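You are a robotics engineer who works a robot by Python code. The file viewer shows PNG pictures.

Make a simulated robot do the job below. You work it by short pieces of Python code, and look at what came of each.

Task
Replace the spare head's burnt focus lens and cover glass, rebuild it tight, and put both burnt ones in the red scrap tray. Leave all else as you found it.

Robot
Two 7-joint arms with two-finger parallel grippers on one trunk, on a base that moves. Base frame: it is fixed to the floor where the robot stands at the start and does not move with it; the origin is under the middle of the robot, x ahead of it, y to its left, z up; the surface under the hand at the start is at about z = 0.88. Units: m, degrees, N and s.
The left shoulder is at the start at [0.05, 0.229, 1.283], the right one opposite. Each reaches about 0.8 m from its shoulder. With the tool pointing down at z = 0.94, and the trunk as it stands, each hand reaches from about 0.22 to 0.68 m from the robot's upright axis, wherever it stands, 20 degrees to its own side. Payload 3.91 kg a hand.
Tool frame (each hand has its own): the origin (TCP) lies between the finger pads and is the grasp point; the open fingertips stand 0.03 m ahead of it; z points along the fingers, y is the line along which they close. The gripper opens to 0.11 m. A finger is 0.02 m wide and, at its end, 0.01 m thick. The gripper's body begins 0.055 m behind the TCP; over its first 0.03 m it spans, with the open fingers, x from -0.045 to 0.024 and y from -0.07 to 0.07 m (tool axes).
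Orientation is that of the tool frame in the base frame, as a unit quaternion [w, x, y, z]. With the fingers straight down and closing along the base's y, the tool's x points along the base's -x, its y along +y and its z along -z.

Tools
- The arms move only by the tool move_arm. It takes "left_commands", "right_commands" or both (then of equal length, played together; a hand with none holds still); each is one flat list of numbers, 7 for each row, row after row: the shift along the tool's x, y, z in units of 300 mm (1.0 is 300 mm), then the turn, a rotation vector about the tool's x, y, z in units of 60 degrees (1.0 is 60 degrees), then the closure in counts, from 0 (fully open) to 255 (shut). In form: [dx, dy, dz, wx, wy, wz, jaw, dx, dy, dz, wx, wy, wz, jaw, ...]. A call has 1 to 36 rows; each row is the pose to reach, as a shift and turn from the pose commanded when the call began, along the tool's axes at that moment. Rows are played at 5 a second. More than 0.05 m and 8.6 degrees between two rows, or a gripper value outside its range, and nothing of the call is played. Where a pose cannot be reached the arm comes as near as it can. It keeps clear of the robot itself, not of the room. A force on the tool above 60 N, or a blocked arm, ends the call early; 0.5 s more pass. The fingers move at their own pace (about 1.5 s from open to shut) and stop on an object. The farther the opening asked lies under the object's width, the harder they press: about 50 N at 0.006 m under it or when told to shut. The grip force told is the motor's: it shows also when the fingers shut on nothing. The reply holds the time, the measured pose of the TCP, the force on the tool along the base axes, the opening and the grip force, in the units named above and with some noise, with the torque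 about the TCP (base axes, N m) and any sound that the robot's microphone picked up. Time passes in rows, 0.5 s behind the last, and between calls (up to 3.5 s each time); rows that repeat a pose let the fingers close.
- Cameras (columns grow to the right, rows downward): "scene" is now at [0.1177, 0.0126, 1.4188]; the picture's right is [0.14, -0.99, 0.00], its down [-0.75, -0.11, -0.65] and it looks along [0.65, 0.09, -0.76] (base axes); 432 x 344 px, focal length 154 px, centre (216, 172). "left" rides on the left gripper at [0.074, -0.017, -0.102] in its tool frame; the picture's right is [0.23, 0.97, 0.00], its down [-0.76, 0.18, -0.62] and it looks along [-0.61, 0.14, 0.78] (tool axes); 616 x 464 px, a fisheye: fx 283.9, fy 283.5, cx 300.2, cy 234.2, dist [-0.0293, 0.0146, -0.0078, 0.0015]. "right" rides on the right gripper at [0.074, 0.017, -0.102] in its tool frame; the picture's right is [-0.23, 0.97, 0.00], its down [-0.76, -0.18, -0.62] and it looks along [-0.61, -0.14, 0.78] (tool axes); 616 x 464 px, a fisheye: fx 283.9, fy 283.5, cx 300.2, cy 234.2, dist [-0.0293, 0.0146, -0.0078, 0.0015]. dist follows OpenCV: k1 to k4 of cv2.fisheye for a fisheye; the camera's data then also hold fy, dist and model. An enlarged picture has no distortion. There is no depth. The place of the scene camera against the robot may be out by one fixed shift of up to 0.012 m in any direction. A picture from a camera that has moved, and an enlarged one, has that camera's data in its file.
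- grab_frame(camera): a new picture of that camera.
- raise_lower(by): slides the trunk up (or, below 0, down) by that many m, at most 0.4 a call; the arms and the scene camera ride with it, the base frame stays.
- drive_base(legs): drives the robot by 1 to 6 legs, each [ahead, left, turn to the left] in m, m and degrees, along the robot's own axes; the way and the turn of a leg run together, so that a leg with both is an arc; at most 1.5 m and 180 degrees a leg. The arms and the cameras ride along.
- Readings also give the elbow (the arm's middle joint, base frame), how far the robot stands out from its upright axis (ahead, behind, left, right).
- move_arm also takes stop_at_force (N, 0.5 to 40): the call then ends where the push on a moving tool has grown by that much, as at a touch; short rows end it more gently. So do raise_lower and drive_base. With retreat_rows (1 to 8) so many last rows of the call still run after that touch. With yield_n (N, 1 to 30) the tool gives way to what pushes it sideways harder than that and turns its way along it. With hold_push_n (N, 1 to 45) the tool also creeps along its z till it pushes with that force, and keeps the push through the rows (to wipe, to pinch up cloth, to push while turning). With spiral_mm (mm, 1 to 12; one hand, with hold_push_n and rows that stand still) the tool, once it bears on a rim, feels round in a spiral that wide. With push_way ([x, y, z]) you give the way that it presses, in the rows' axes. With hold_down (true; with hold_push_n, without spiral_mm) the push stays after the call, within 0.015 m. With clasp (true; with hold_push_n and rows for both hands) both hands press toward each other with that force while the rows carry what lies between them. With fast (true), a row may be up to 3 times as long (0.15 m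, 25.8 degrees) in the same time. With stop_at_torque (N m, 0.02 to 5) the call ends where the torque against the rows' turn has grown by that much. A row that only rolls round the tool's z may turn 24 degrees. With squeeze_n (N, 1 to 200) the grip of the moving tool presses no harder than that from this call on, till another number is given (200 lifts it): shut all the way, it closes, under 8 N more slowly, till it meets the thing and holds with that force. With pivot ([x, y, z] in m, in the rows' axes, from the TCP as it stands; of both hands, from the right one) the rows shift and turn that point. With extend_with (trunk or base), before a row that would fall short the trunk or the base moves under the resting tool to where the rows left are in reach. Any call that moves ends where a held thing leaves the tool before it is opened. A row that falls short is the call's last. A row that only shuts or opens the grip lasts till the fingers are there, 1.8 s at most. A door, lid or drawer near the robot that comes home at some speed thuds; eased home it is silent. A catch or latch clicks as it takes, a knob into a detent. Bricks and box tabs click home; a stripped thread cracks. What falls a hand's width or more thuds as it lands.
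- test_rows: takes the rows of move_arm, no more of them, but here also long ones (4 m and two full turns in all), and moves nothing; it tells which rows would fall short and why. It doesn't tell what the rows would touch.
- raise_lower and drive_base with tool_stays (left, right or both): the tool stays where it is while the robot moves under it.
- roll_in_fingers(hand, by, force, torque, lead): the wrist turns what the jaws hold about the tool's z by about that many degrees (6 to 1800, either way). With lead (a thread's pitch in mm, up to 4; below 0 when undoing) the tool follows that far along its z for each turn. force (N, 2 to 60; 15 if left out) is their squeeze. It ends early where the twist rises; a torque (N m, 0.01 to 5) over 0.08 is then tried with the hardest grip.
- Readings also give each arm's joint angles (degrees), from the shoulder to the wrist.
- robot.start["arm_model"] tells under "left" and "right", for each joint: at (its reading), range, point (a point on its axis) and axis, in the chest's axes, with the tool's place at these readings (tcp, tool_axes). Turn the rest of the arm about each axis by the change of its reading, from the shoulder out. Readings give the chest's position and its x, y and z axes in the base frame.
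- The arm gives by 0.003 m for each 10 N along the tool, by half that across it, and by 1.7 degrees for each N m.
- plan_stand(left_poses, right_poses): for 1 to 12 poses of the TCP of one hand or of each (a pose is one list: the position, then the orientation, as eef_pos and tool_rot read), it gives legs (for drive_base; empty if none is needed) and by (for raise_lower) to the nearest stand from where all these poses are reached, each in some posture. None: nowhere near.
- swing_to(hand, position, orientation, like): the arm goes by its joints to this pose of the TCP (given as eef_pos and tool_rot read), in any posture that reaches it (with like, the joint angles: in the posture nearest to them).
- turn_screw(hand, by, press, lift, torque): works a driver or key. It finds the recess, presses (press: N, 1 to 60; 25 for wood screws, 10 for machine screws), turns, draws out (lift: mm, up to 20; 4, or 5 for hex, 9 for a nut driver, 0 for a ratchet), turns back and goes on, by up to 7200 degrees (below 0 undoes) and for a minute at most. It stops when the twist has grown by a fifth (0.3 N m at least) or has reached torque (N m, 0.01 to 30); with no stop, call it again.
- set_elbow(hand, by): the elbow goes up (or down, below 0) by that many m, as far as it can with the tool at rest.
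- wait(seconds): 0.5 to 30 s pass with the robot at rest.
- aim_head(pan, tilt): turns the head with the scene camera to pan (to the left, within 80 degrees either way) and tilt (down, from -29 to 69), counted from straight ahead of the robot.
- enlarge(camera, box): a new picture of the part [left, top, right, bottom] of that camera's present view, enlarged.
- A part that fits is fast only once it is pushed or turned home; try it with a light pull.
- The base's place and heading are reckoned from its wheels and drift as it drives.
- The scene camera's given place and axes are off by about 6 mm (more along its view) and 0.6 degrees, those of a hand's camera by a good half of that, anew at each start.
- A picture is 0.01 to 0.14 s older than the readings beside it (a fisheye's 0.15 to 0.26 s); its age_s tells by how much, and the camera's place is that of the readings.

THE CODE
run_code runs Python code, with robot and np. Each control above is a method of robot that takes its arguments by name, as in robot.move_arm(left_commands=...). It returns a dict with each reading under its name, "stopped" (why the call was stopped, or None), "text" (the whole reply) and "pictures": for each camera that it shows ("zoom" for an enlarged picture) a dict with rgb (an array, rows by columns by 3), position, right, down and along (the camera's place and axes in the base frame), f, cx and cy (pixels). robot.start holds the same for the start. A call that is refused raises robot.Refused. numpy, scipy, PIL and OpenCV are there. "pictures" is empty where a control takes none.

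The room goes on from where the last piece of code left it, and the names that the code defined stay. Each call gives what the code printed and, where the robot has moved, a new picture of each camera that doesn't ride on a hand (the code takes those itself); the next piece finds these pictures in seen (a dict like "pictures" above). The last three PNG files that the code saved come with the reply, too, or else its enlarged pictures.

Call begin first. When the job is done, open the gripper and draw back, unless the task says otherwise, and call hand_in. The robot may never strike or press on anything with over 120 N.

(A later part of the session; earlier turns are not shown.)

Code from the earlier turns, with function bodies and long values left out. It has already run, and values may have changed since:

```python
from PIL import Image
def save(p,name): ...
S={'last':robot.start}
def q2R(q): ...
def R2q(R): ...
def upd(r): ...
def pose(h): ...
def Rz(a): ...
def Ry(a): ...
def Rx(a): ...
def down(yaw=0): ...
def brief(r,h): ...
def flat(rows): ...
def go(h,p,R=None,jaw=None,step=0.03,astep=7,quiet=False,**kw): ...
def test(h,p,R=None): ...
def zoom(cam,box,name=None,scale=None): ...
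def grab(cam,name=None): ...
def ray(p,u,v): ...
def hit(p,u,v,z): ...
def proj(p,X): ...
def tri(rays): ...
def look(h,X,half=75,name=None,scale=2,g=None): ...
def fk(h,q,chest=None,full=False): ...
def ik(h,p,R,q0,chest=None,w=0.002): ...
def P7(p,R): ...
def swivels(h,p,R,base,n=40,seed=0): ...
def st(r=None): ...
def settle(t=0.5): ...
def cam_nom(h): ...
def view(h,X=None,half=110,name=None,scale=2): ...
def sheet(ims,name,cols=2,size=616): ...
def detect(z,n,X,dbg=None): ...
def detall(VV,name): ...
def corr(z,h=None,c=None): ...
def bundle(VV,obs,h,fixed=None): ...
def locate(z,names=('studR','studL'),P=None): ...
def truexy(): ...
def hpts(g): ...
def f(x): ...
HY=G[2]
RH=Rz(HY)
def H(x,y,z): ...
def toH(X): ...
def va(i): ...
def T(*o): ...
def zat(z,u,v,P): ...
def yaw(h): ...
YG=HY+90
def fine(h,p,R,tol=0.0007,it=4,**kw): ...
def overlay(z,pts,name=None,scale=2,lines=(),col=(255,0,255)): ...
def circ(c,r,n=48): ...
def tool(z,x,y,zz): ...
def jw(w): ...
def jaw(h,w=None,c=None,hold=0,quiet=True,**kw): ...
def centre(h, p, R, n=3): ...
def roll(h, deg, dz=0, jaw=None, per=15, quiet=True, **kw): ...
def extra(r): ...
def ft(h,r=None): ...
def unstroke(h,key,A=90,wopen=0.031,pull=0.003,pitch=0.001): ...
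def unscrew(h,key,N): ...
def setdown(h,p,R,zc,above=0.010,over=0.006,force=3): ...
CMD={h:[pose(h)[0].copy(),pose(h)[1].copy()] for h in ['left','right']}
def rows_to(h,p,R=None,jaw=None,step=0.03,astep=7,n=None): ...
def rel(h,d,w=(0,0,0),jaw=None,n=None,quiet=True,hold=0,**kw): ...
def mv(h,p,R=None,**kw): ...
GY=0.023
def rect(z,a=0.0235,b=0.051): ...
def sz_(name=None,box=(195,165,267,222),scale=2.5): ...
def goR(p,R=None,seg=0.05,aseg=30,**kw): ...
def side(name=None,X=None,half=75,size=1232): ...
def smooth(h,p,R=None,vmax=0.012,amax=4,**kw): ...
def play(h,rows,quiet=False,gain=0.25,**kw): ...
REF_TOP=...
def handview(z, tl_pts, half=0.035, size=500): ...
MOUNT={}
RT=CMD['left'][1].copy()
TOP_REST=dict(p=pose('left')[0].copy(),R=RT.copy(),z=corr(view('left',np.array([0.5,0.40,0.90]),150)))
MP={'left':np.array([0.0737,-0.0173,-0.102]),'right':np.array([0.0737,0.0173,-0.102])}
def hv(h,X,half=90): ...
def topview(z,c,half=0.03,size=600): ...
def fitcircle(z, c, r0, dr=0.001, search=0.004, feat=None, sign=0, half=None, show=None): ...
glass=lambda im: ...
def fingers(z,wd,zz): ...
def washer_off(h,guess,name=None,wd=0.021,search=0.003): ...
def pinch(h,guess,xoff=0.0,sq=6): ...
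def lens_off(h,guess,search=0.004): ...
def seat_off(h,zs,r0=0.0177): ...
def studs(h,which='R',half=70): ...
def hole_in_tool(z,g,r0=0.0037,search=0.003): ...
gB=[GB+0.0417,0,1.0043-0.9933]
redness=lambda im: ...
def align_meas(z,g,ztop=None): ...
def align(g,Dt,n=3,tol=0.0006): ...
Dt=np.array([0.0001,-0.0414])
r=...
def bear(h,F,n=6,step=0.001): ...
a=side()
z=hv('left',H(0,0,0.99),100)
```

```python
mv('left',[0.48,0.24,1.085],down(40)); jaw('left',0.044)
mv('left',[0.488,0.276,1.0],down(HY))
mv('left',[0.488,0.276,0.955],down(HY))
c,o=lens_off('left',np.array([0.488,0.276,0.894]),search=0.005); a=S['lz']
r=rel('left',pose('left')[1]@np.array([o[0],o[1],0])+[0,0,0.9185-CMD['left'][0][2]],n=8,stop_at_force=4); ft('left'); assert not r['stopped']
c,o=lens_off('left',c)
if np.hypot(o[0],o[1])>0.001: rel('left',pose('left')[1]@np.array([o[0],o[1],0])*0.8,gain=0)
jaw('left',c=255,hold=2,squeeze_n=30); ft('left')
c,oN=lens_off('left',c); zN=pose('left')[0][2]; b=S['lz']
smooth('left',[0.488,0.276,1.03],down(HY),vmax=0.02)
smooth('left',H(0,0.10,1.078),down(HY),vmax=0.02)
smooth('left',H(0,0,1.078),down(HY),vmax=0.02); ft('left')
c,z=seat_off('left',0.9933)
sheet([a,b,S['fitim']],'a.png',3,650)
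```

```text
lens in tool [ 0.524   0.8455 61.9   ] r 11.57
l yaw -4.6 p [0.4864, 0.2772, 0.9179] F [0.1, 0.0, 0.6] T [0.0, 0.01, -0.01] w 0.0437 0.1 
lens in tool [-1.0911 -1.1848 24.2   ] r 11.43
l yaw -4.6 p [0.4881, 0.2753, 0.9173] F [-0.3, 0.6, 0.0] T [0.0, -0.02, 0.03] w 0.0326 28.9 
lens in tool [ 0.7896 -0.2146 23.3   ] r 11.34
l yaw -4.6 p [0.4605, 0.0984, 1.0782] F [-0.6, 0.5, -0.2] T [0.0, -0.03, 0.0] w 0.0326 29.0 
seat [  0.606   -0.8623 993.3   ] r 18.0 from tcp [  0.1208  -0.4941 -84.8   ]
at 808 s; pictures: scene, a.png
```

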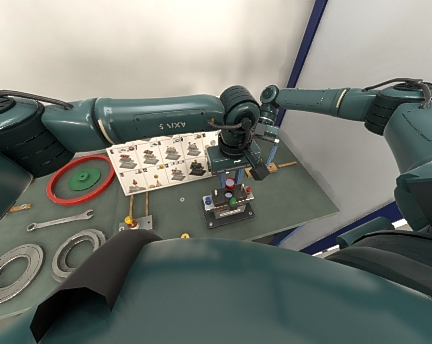

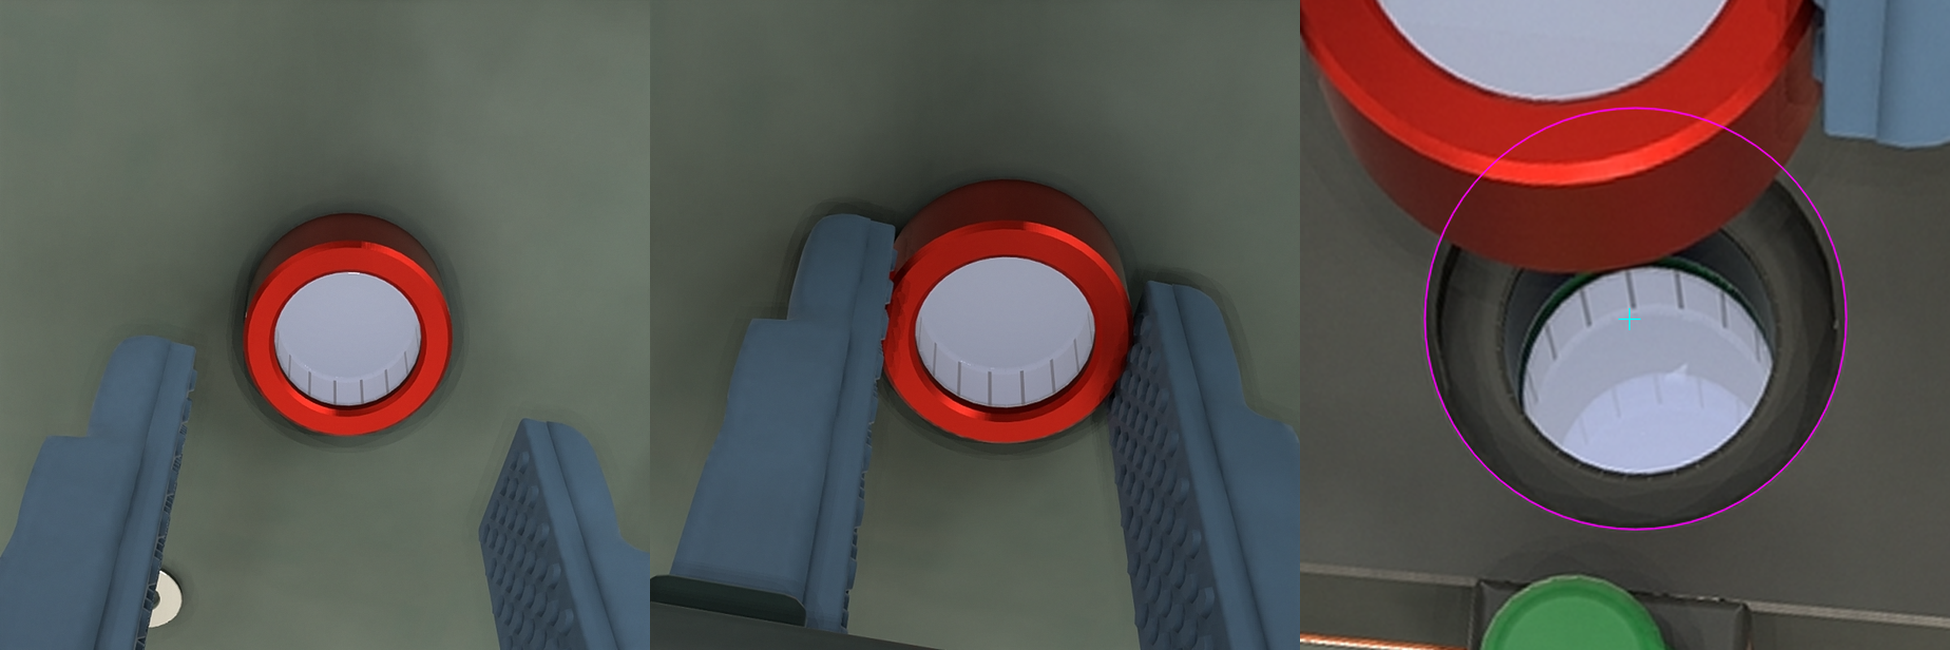

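```python
p,R=pose('left'); e=(c-(p+R@oN))*[1,1,0]
r=rel('left',e+[0,0,1.042-CMD['left'][0][2]],n=10,stop_at_force=4,gain=0); ft('left'); assert not r['stopped']
z=hv('left',H(0,0,0.9933),130)
cs=[]
for sgn in (1,-1):
    cc,rr=fitcircle(z,H(0,sgn*0.0417,1.0258),0.002,0.0001,search=0.002); cs.append(cc); print(toH(cc)*1000,rr); S['im%d'%sgn]=S['fitim']
c2,rr=fitcircle(z,H(0,0,0.9933),0.018,0.0002,search=0.002); print('seat',toH(c2)*1000,rr)
L=tool(z,oN[0],oN[1],0.036); print('lens',toH(L)*1000)
sheet([S['im1'],S['im-1'],S['fitim'],side()],'a.png',4,500)
```

```text
l yaw -4.6 p [0.4621, 0.0987, 1.0414] F [-0.3, 0.2, -0.4] T [-0.02, -0.02, 0.01] w 0.0326 29.4 
[   1.1656   42.1843 1025.8   ] 0.0019813922539795915
[   1.0415  -41.1406 1025.8   ] 0.0020013435142793917
seat [  1.0507   0.6936 993.3   ] 0.018019331685108986
lens [   1.2101    0.0331 1005.7   ]
at 812 s; pictures: scene, a.png
```

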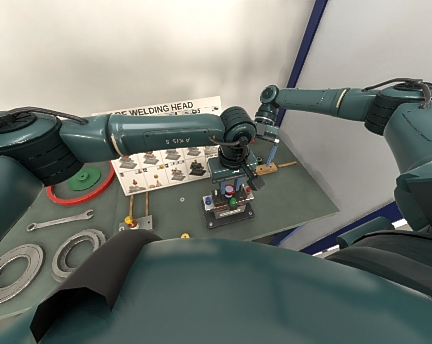

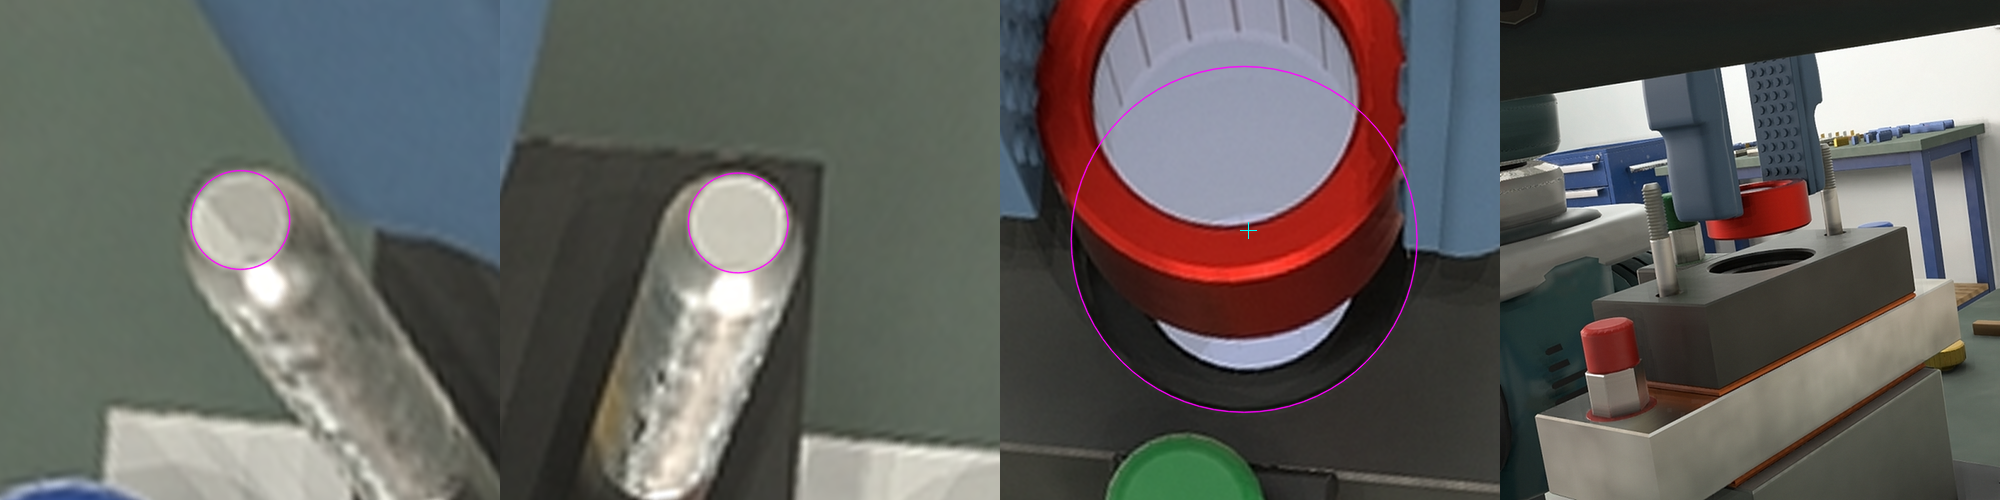

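```python
rel('left',[-0.0001,0.0005,-0.005],n=4,gain=0)
r=rel('left',[0,0,-0.014],n=16,stop_at_force=5,gain=0); ft('left')
print(bear('left',4))
a=side()
ok=pose('left')[0][2]<1.029; print(ok)
if ok:
    rel('left',[0,0,0.001],gain=0); jaw('left',0.040); rel('left',[0,0,0.055],n=8)
b=side()
sheet([a,b,Image.fromarray(REF_TOP['hi']['side']['rgb'][::-1,::-1])],'a.png',3,660)
```

```text
l yaw -4.6 p [0.461, 0.0984, 1.0305] F [-0.8, -0.2, 0.8] T [0.03, 0.02, 0.0] w 0.0326 29.0 stopped in row 11 (left hand): the force on the tool changed by as much as was asked; the commanded pose now lies on the row's line, as far along as the tool got
l yaw -4.6 p [0.4612, 0.0988, 1.0308] F [-0.2, 0.9, -0.1] T [-0.01, 0.0, -0.05] w 0.0326 29.4 
l yaw -4.6 p [0.4611, 0.0987, 1.0305] F [-0.2, -0.7, 1.6] T [-0.01, -0.06, 0.01] w 0.0326 29.2 
l yaw -4.6 p [0.4608, 0.0983, 1.03] F [-1.5, 0.1, 2.8] T [0.02, -0.01, 0.0] w 0.0326 28.9 
l yaw -4.6 p [0.461, 0.0993, 1.0298] F [-2.2, 1.0, 4.5] T [0.03, 0.04, -0.01] w 0.0326 28.8 
True
False
at 820 s; pictures: scene, a.png
```

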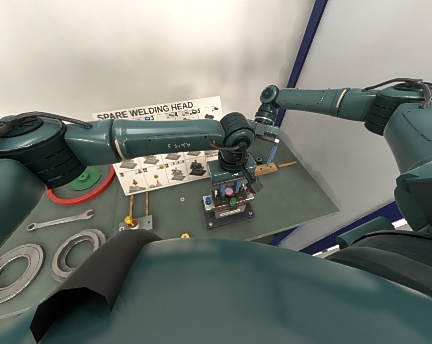

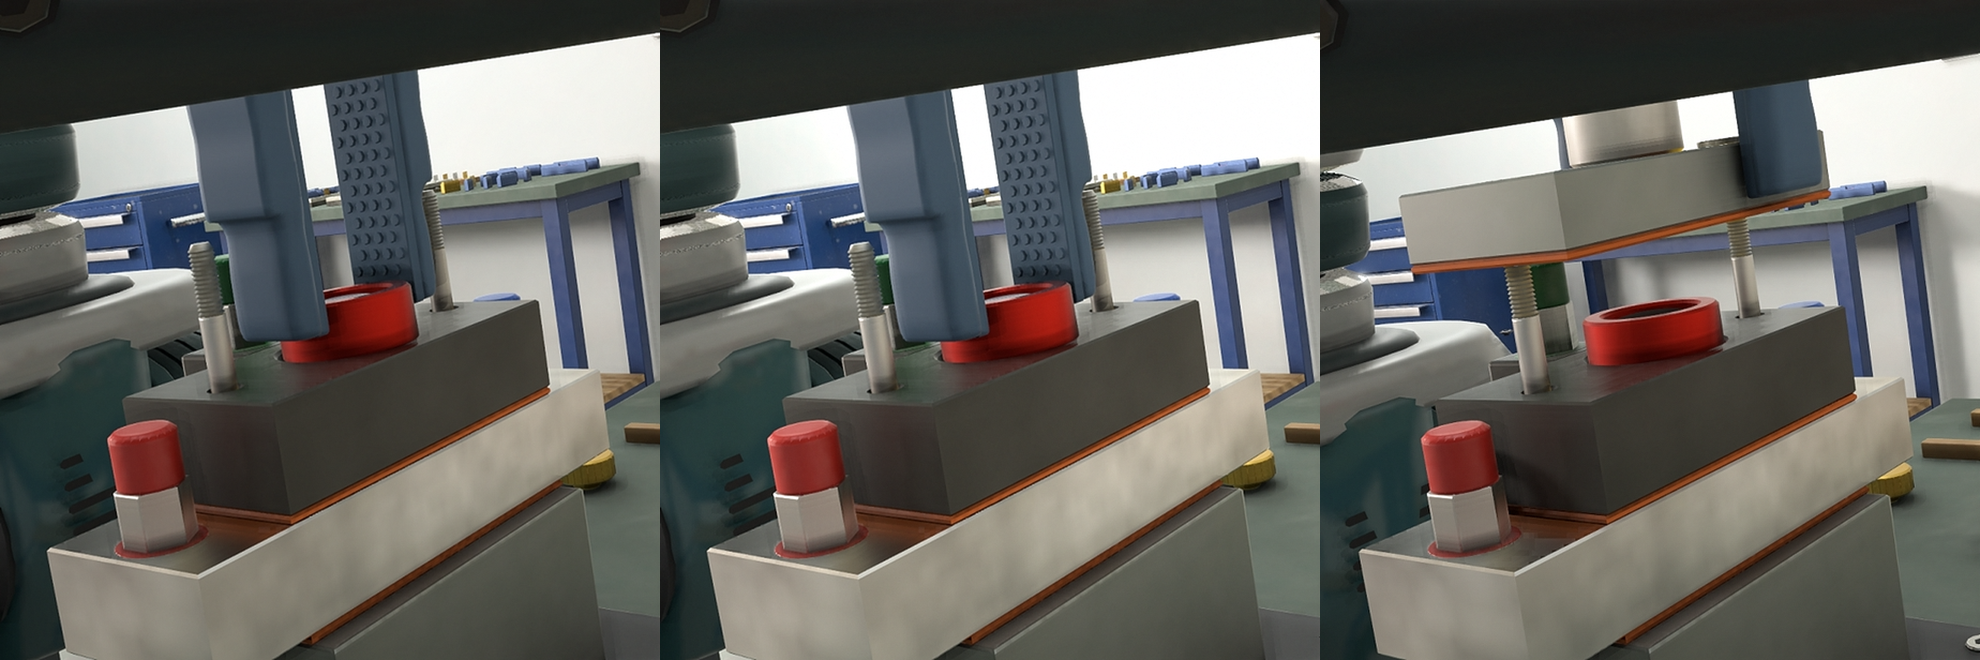

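```python
r=rel('left',[-0.0009,0.0002,0],gain=0,hold=3); ft('left')
print(bear('left',5))
a=side('a.png')
```

```text
l yaw -4.6 p [0.4596, 0.0979, 1.0292] F [-2.1, 0.2, 2.8] T [-0.05, 0.03, 0.01] w 0.0326 28.9 
l yaw -4.6 p [0.4596, 0.0986, 1.0273] F [-0.7, -2.0, 1.3] T [-0.07, 0.04, -0.04] w 0.0326 29.6 
l yaw -4.5 p [0.4598, 0.0983, 1.0271] F [-1.7, -0.4, 2.0] T [-0.01, 0.03, 0.02] w 0.0326 28.6 
l yaw -4.5 p [0.4599, 0.0983, 1.0268] F [-1.8, 0.8, 4.6] T [-0.01, 0.12, 0.02] w 0.0326 29.1 
l yaw -4.5 p [0.4599, 0.0983, 1.0268] F [-2.0, 1.1, 7.4] T [0.0, 0.09, 0.0] w 0.0326 28.9 
True
at 825 s; pictures: scene, a.png
```

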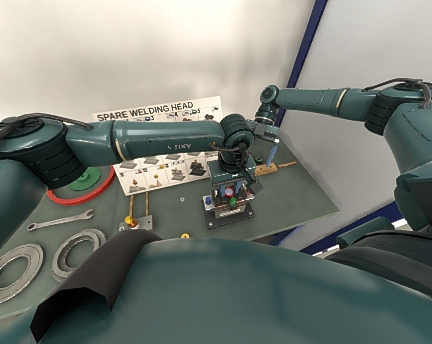

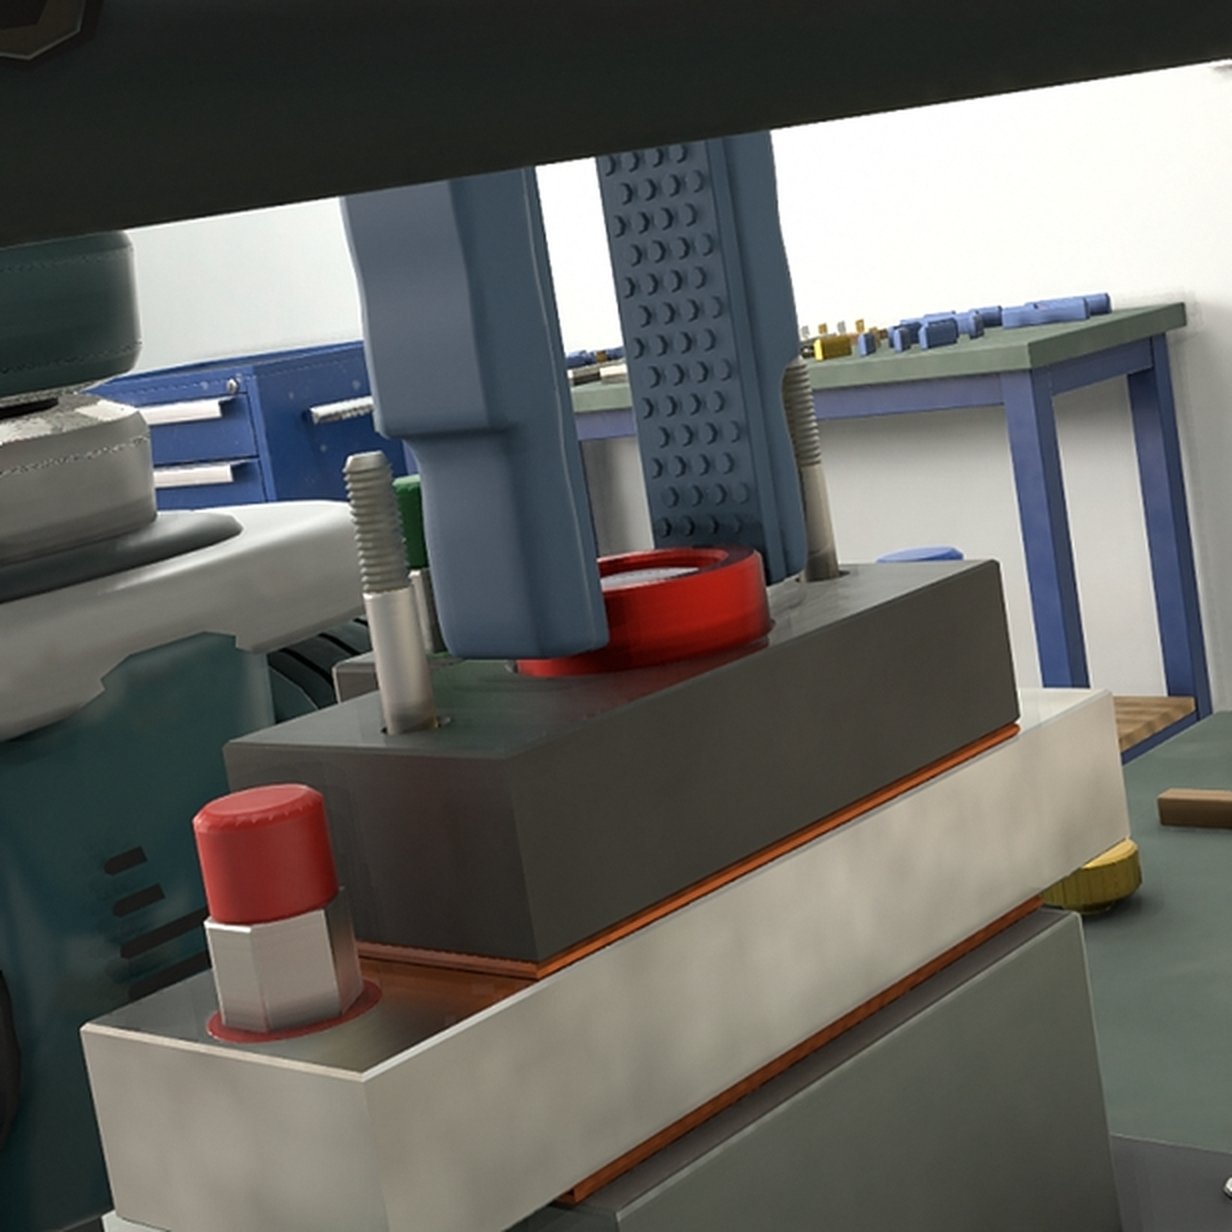

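```python
rel('left',[0,0,0.002],gain=0); jaw('left',0.040); rel('left',[0,0,0.055],n=8)
a=side(); b=hv('left',H(0,0,1.0),90)
zr=REF_TOP['hi']['z']
def rebase(z,h):
    z=dict(z); M=z['tR']@MOUNT[h][1]; z['position']=z['tp']+z['tR']@MP[h]; z['right'],z['down'],z['along']=M.T; return corr(z)
zr=rebase(zr,'left'); gT=[GY+0.0417,0,1.0275-1.0103]
oT0,r_=hole_in_tool(zr,gT,r0=0.004); print('ref hole',oT0*1000,r_)
DT0,_=align_meas(zr,gT)
mv('left',[0.48,0.30,1.085],down(50)); jaw('left',0.058,squeeze_n=200)
mv('left',TOP_REST['p']+[0,0,0.11],RT)
z=hv('left',TOP_REST['p']+[0,-0.023,-0.017],90)
ZT_=TOP_REST['p'][2]-gT[2]
cR,rr=fitcircle(z,np.r_[(TOP_REST['p']+RT@oT0)[:2],ZT_],0.004,0.0002,search=0.004); i1=S['fitim']
cW,rw=fitcircle(z,cR+RH@np.array([0,0.0834,0.0016]),0.008,0.0002,search=0.003); i2=S['fitim']
print(cR,cW,RH.T@(cW-cR)*1000,rr,rw)
sheet([a,b,z,i1,i2],'a.png',3,600)
```

```text
ref hole [63.7658 -0.0228 17.2002] 0.003794678903348596
hole via cap [  0.275  -41.2434] r 7.05 via screws [('scrBR', array([  0.49, -41.96])), ('scrBL', array([  0.62, -42.11]))] yaw 85.38
[0.4948 0.3656 0.9049] [0.5018 0.4488 0.9065] [ 0.1735 83.5012  1.6   ] 0.003781988461744504 0.007924044424615405
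at 834 s; pictures: scene, a.png
```

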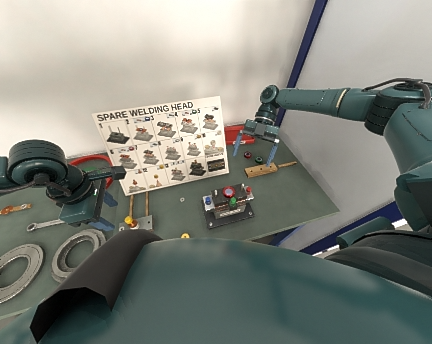

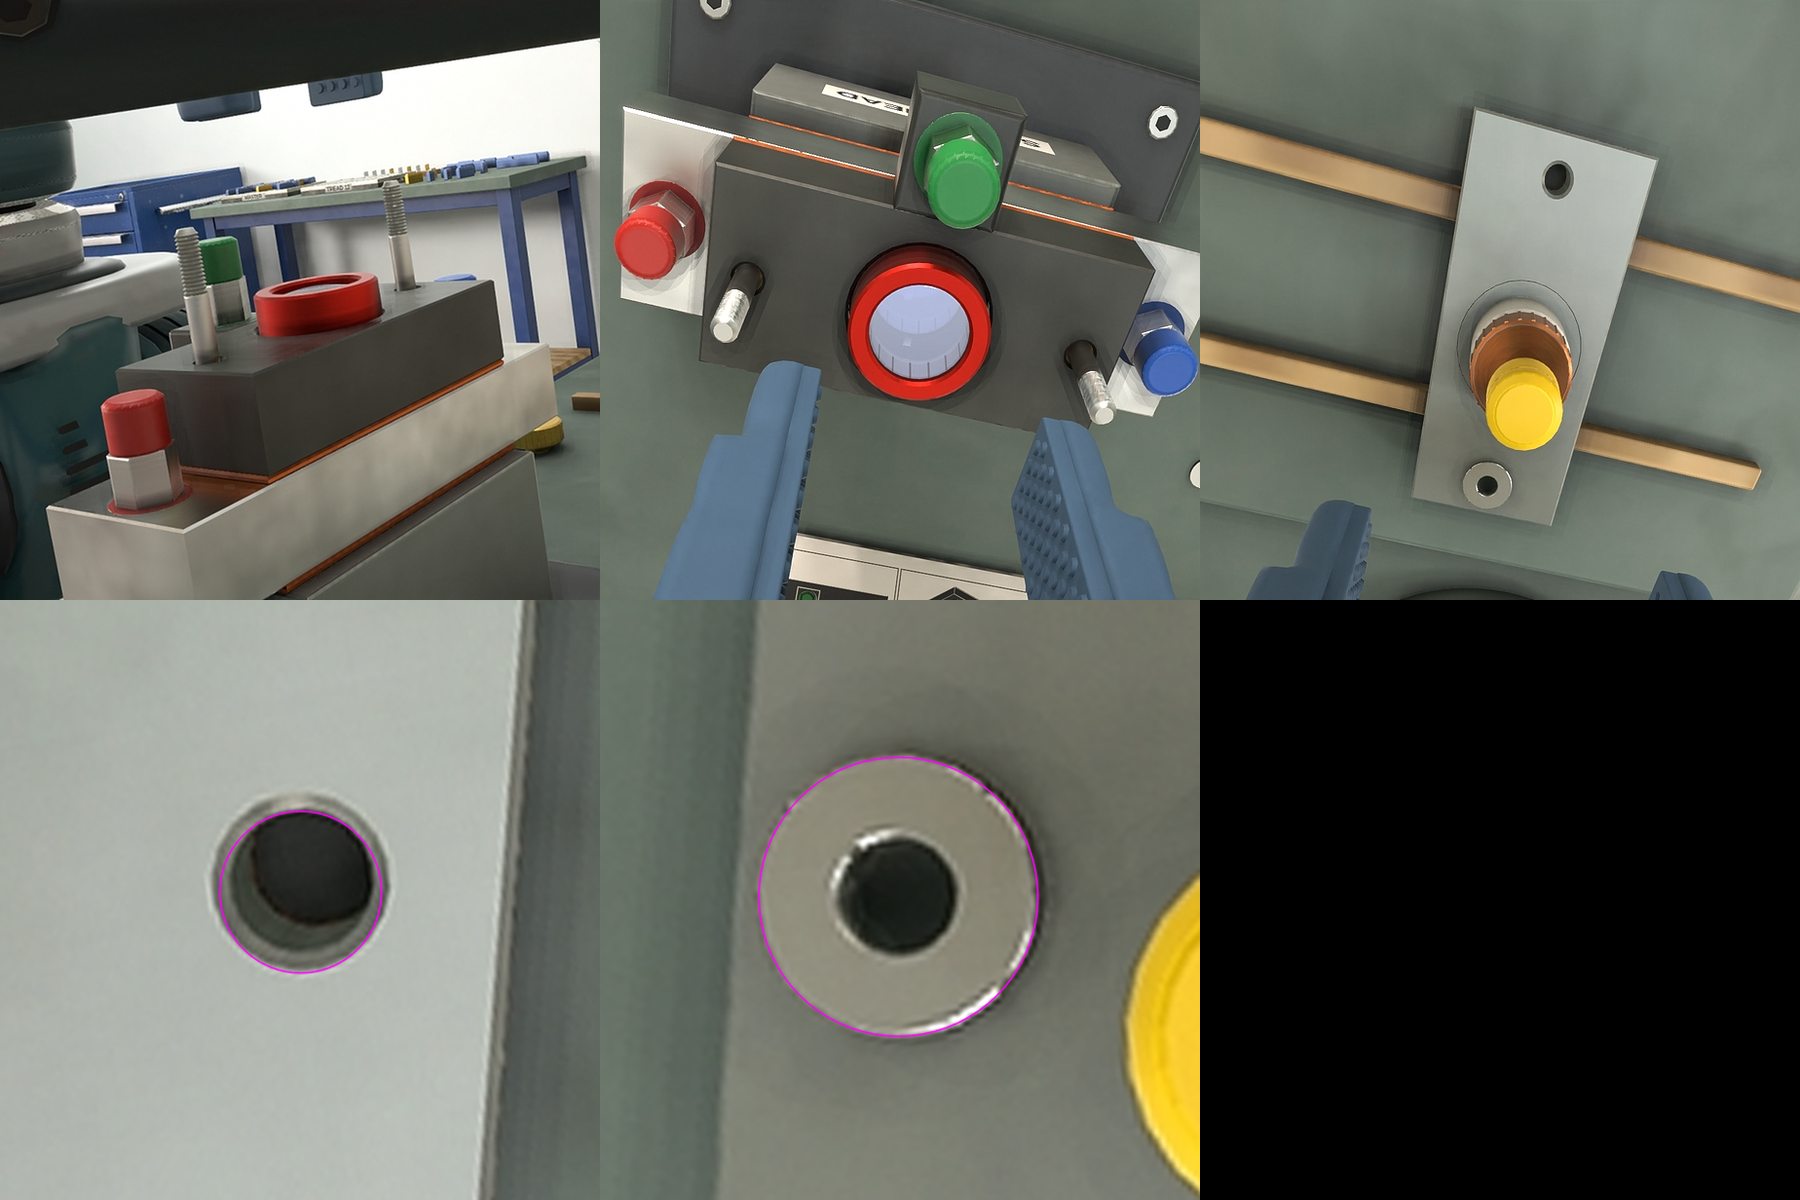

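```python
tgt=cR-RT@oT0; print(tgt,TOP_REST['p'])
mv('left',tgt+[0,0,0.04],RT)
r=mv('left',np.r_[tgt[:2],TOP_REST['p'][2]+0.0005],RT,step=0.005,stop_at_force=4); ft('left'); assert not r['stopped']
for i in range(2):
    z=hv('left',TOP_REST['p']+[0,-0.04,-0.017],150); o,r_=hole_in_tool(z,gT,r0=0.004); print(o*1000)
    e=np.array([o[0]-oT0[0],o[1]-oT0[1],0])
    if abs(e[1])<0.0006 and abs(e[0])<0.0012: break
    rel('left',z['tR']@e*0.8,gain=0)
ft('left')
jaw('left',c=255,hold=4,squeeze_n=6); ft('left')
jaw('left',c=255,hold=3,squeeze_n=200); ft('left')
r=rel('left',[0,0,0.02],n=10,gain=0,hold=2); ft('left')
z=hv('left',pose('left')[0]+[0,-0.02,-0.017],150); o,r_=hole_in_tool(z,gT,r0=0.004); print(o*1000)
a=side(X=np.array([0.49,0.40,0.925]),half=45)
sheet([z,a],'a.png',2,800)
```

```text
[0.5    0.4292 0.9221] [0.4996 0.4292 0.9221]
l yaw 85.2 p [0.5015, 0.4293, 0.9228] F [-1.2, 0.8, 0.6] T [0.03, 0.01, 0.01] w 0.0582 0.0 
[62.8634  0.7225 17.1964]
[64.2731  0.0059 17.1994]
l yaw 85.2 p [0.5007, 0.4301, 0.9237] F [-0.6, 1.0, 0.6] T [-0.03, -0.01, -0.05] w 0.0582 0.1 
l yaw 85.2 p [0.5007, 0.4301, 0.9235] F [-0.1, -0.3, -0.5] T [0.01, -0.03, 0.02] w 0.0478 5.5 
l yaw 85.2 p [0.5007, 0.4301, 0.9235] F [0.0, 0.4, 0.3] T [0.01, 0.02, -0.03] w 0.0479 49.0 
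l yaw 85.1 p [0.5001, 0.431, 0.9429] F [0.3, 0.1, -3.7] T [0.08, 0.01, 0.0] w 0.0479 48.5 
[64.331   0.3311 17.199 ]
at 845 s; pictures: scene, a.png
```

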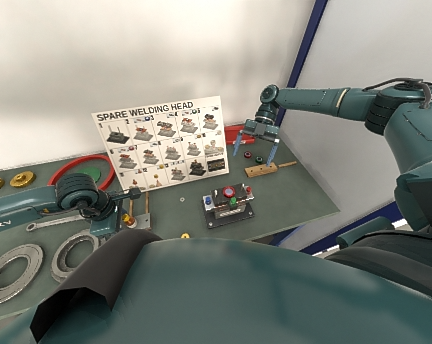

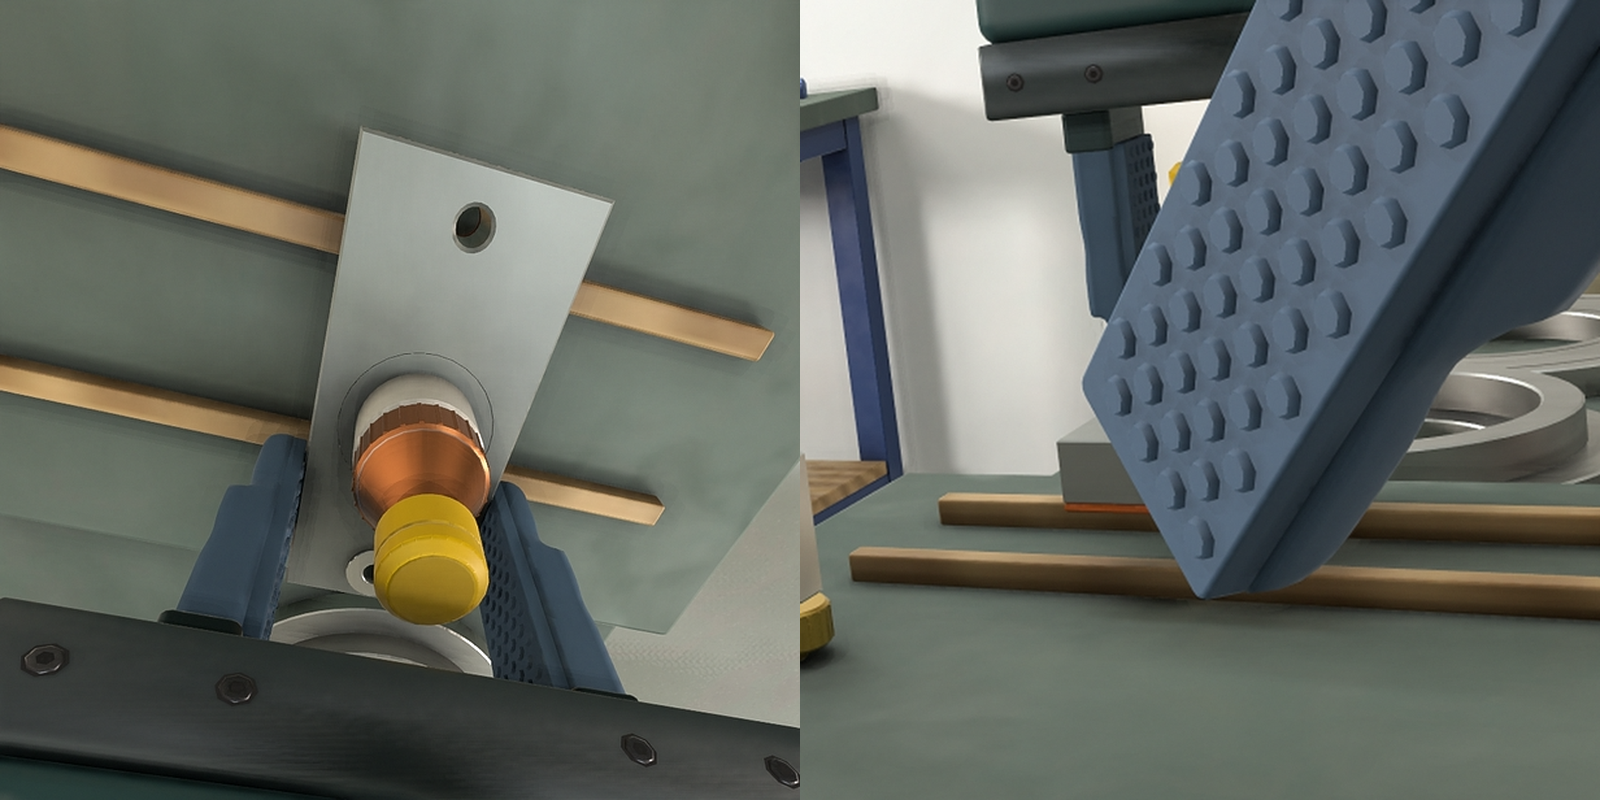

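```python
RT=down(YG); pH=REF_TOP['hi']['cmd'].copy(); print(pH)
smooth('left',[0.495,0.37,0.985],RT,vmax=0.012)
smooth('left',np.r_[pH[:2],1.074]+RH@np.array([0,0.16,0]),RT,vmax=0.012)
smooth('left',np.r_[pH[:2],1.074],RT,vmax=0.012)
smooth('left',np.r_[pH[:2],1.066],RT,vmax=0.004); ft('left')
print(align(gT,np.array([0.0001,-0.0413])))
sheet([side(),sz_(box=(195,155,267,212))],'a.png',2,900)
```

```text
[0.4618 0.121  1.0583]
l yaw 85.6 p [0.4603, 0.1201, 1.0645] F [0.4, -0.5, -3.3] T [0.08, -0.03, 0.0] w 0.0479 48.9 
hole via cap [  0.1257 -41.8932] r 7.0 via screws [('scrBR', array([  0.28, -41.98])), ('scrBL', array([  0.21, -41.47]))] yaw 85.7
True
at 858 s; pictures: scene, a.png
```

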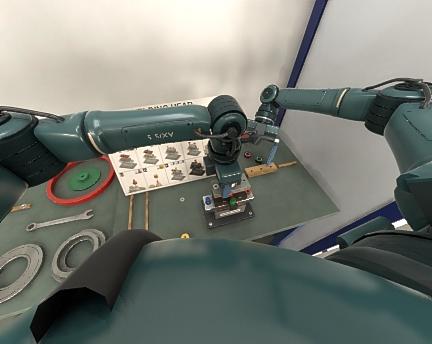

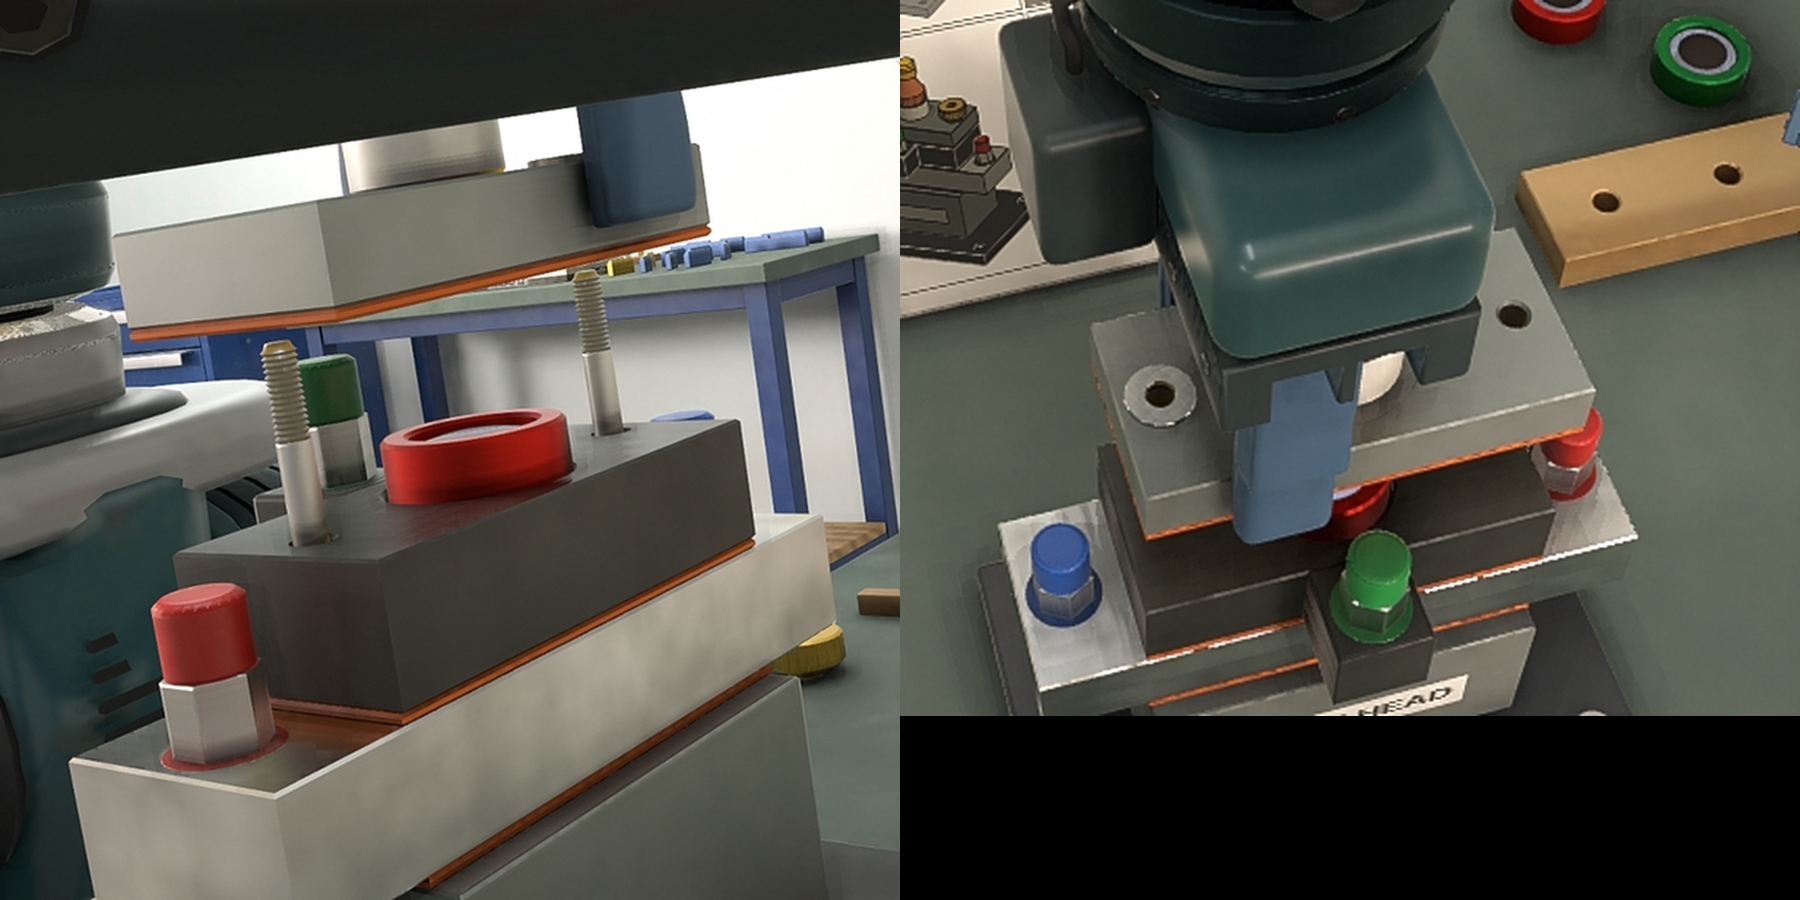

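```python
rel('left',[0,0.0003,0],w=(0,0,-0.25),gain=0)
r=rel('left',[0,0,-0.012],n=16,stop_at_force=5,gain=0); ft('left'); assert not r['stopped']
r=rel('left',[0,0,-0.014],n=24,stop_at_force=6,gain=0); ft('left')
sheet([side(),sz_(box=(195,160,267,217))],'a.png',2,900)
```

```text
l yaw 85.2 p [0.4625, 0.1207, 1.0533] F [0.1, 0.3, -3.5] T [0.07, -0.01, -0.01] w 0.0479 48.9 
l yaw 85.2 p [0.4631, 0.1215, 1.0404] F [-0.6, -1.3, -2.4] T [0.06, -0.01, 0.03] w 0.0479 48.9
at 867 s; pictures: scene, a.png
```

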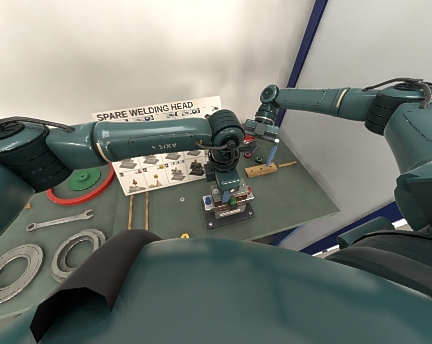

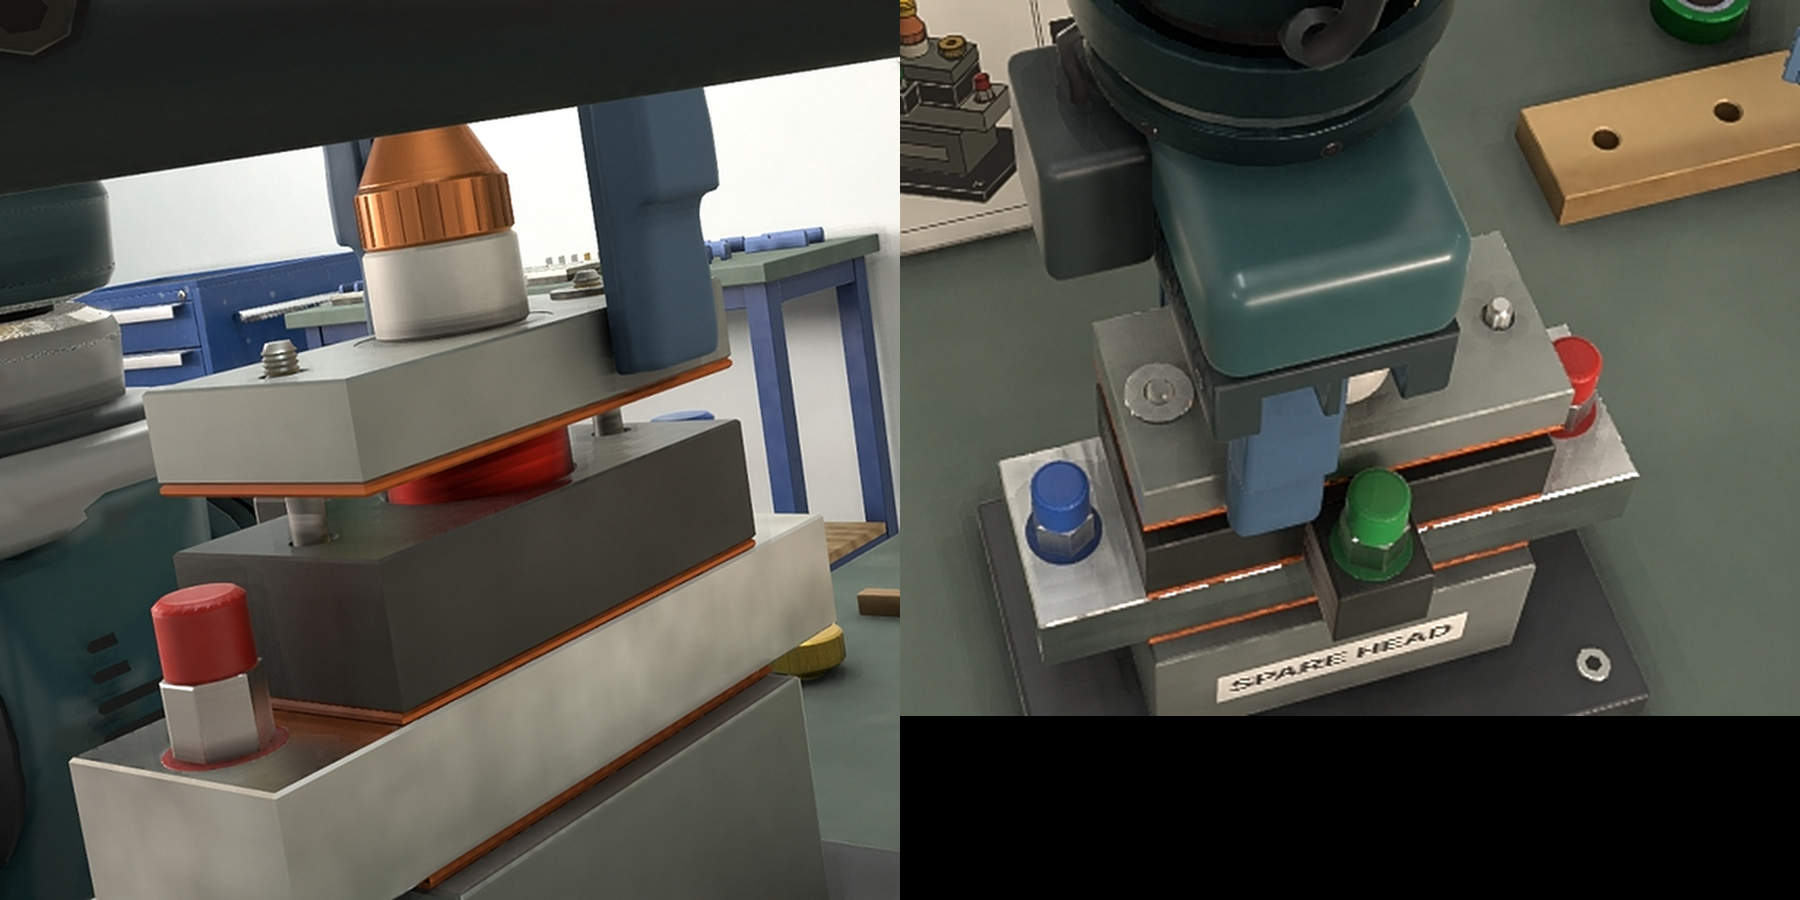

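```python
r=rel('left',[-0.0003,-0.0002,-0.009],n=14,stop_at_force=7,gain=0); ft('left')
print(bear('left',3,n=8))
a=side()
ok=pose('left')[0][2]<1.0305; print(ok)
if ok:
    jaw('left',0.060); rel('left',[0,0,0.09],n=8)
sheet([a,side()],'a.png',2,900)
```

```text
l yaw 85.2 p [0.4615, 0.1204, 1.0311] F [-0.1, 1.6, -2.9] T [0.09, -0.06, -0.01] w 0.0479 49.2 
l yaw 85.2 p [0.4613, 0.1218, 1.0295] F [0.5, 0.5, -2.3] T [0.04, -0.02, -0.02] w 0.0479 48.7 
l yaw 85.2 p [0.4613, 0.1218, 1.0294] F [-0.5, 0.0, -1.0] T [0.0, -0.06, 0.03] w 0.0479 48.8 
l yaw 85.2 p [0.4612, 0.1218, 1.0293] F [0.4, 2.1, 2.2] T [-0.01, -0.05, 0.04] w 0.0479 48.9 
l yaw 85.2 p [0.4612, 0.1218, 1.0293] F [0.8, 2.3, 5.3] T [-0.02, -0.05, 0.03] w 0.0479 48.8 
True
True
at 880 s; pictures: scene, a.png
```

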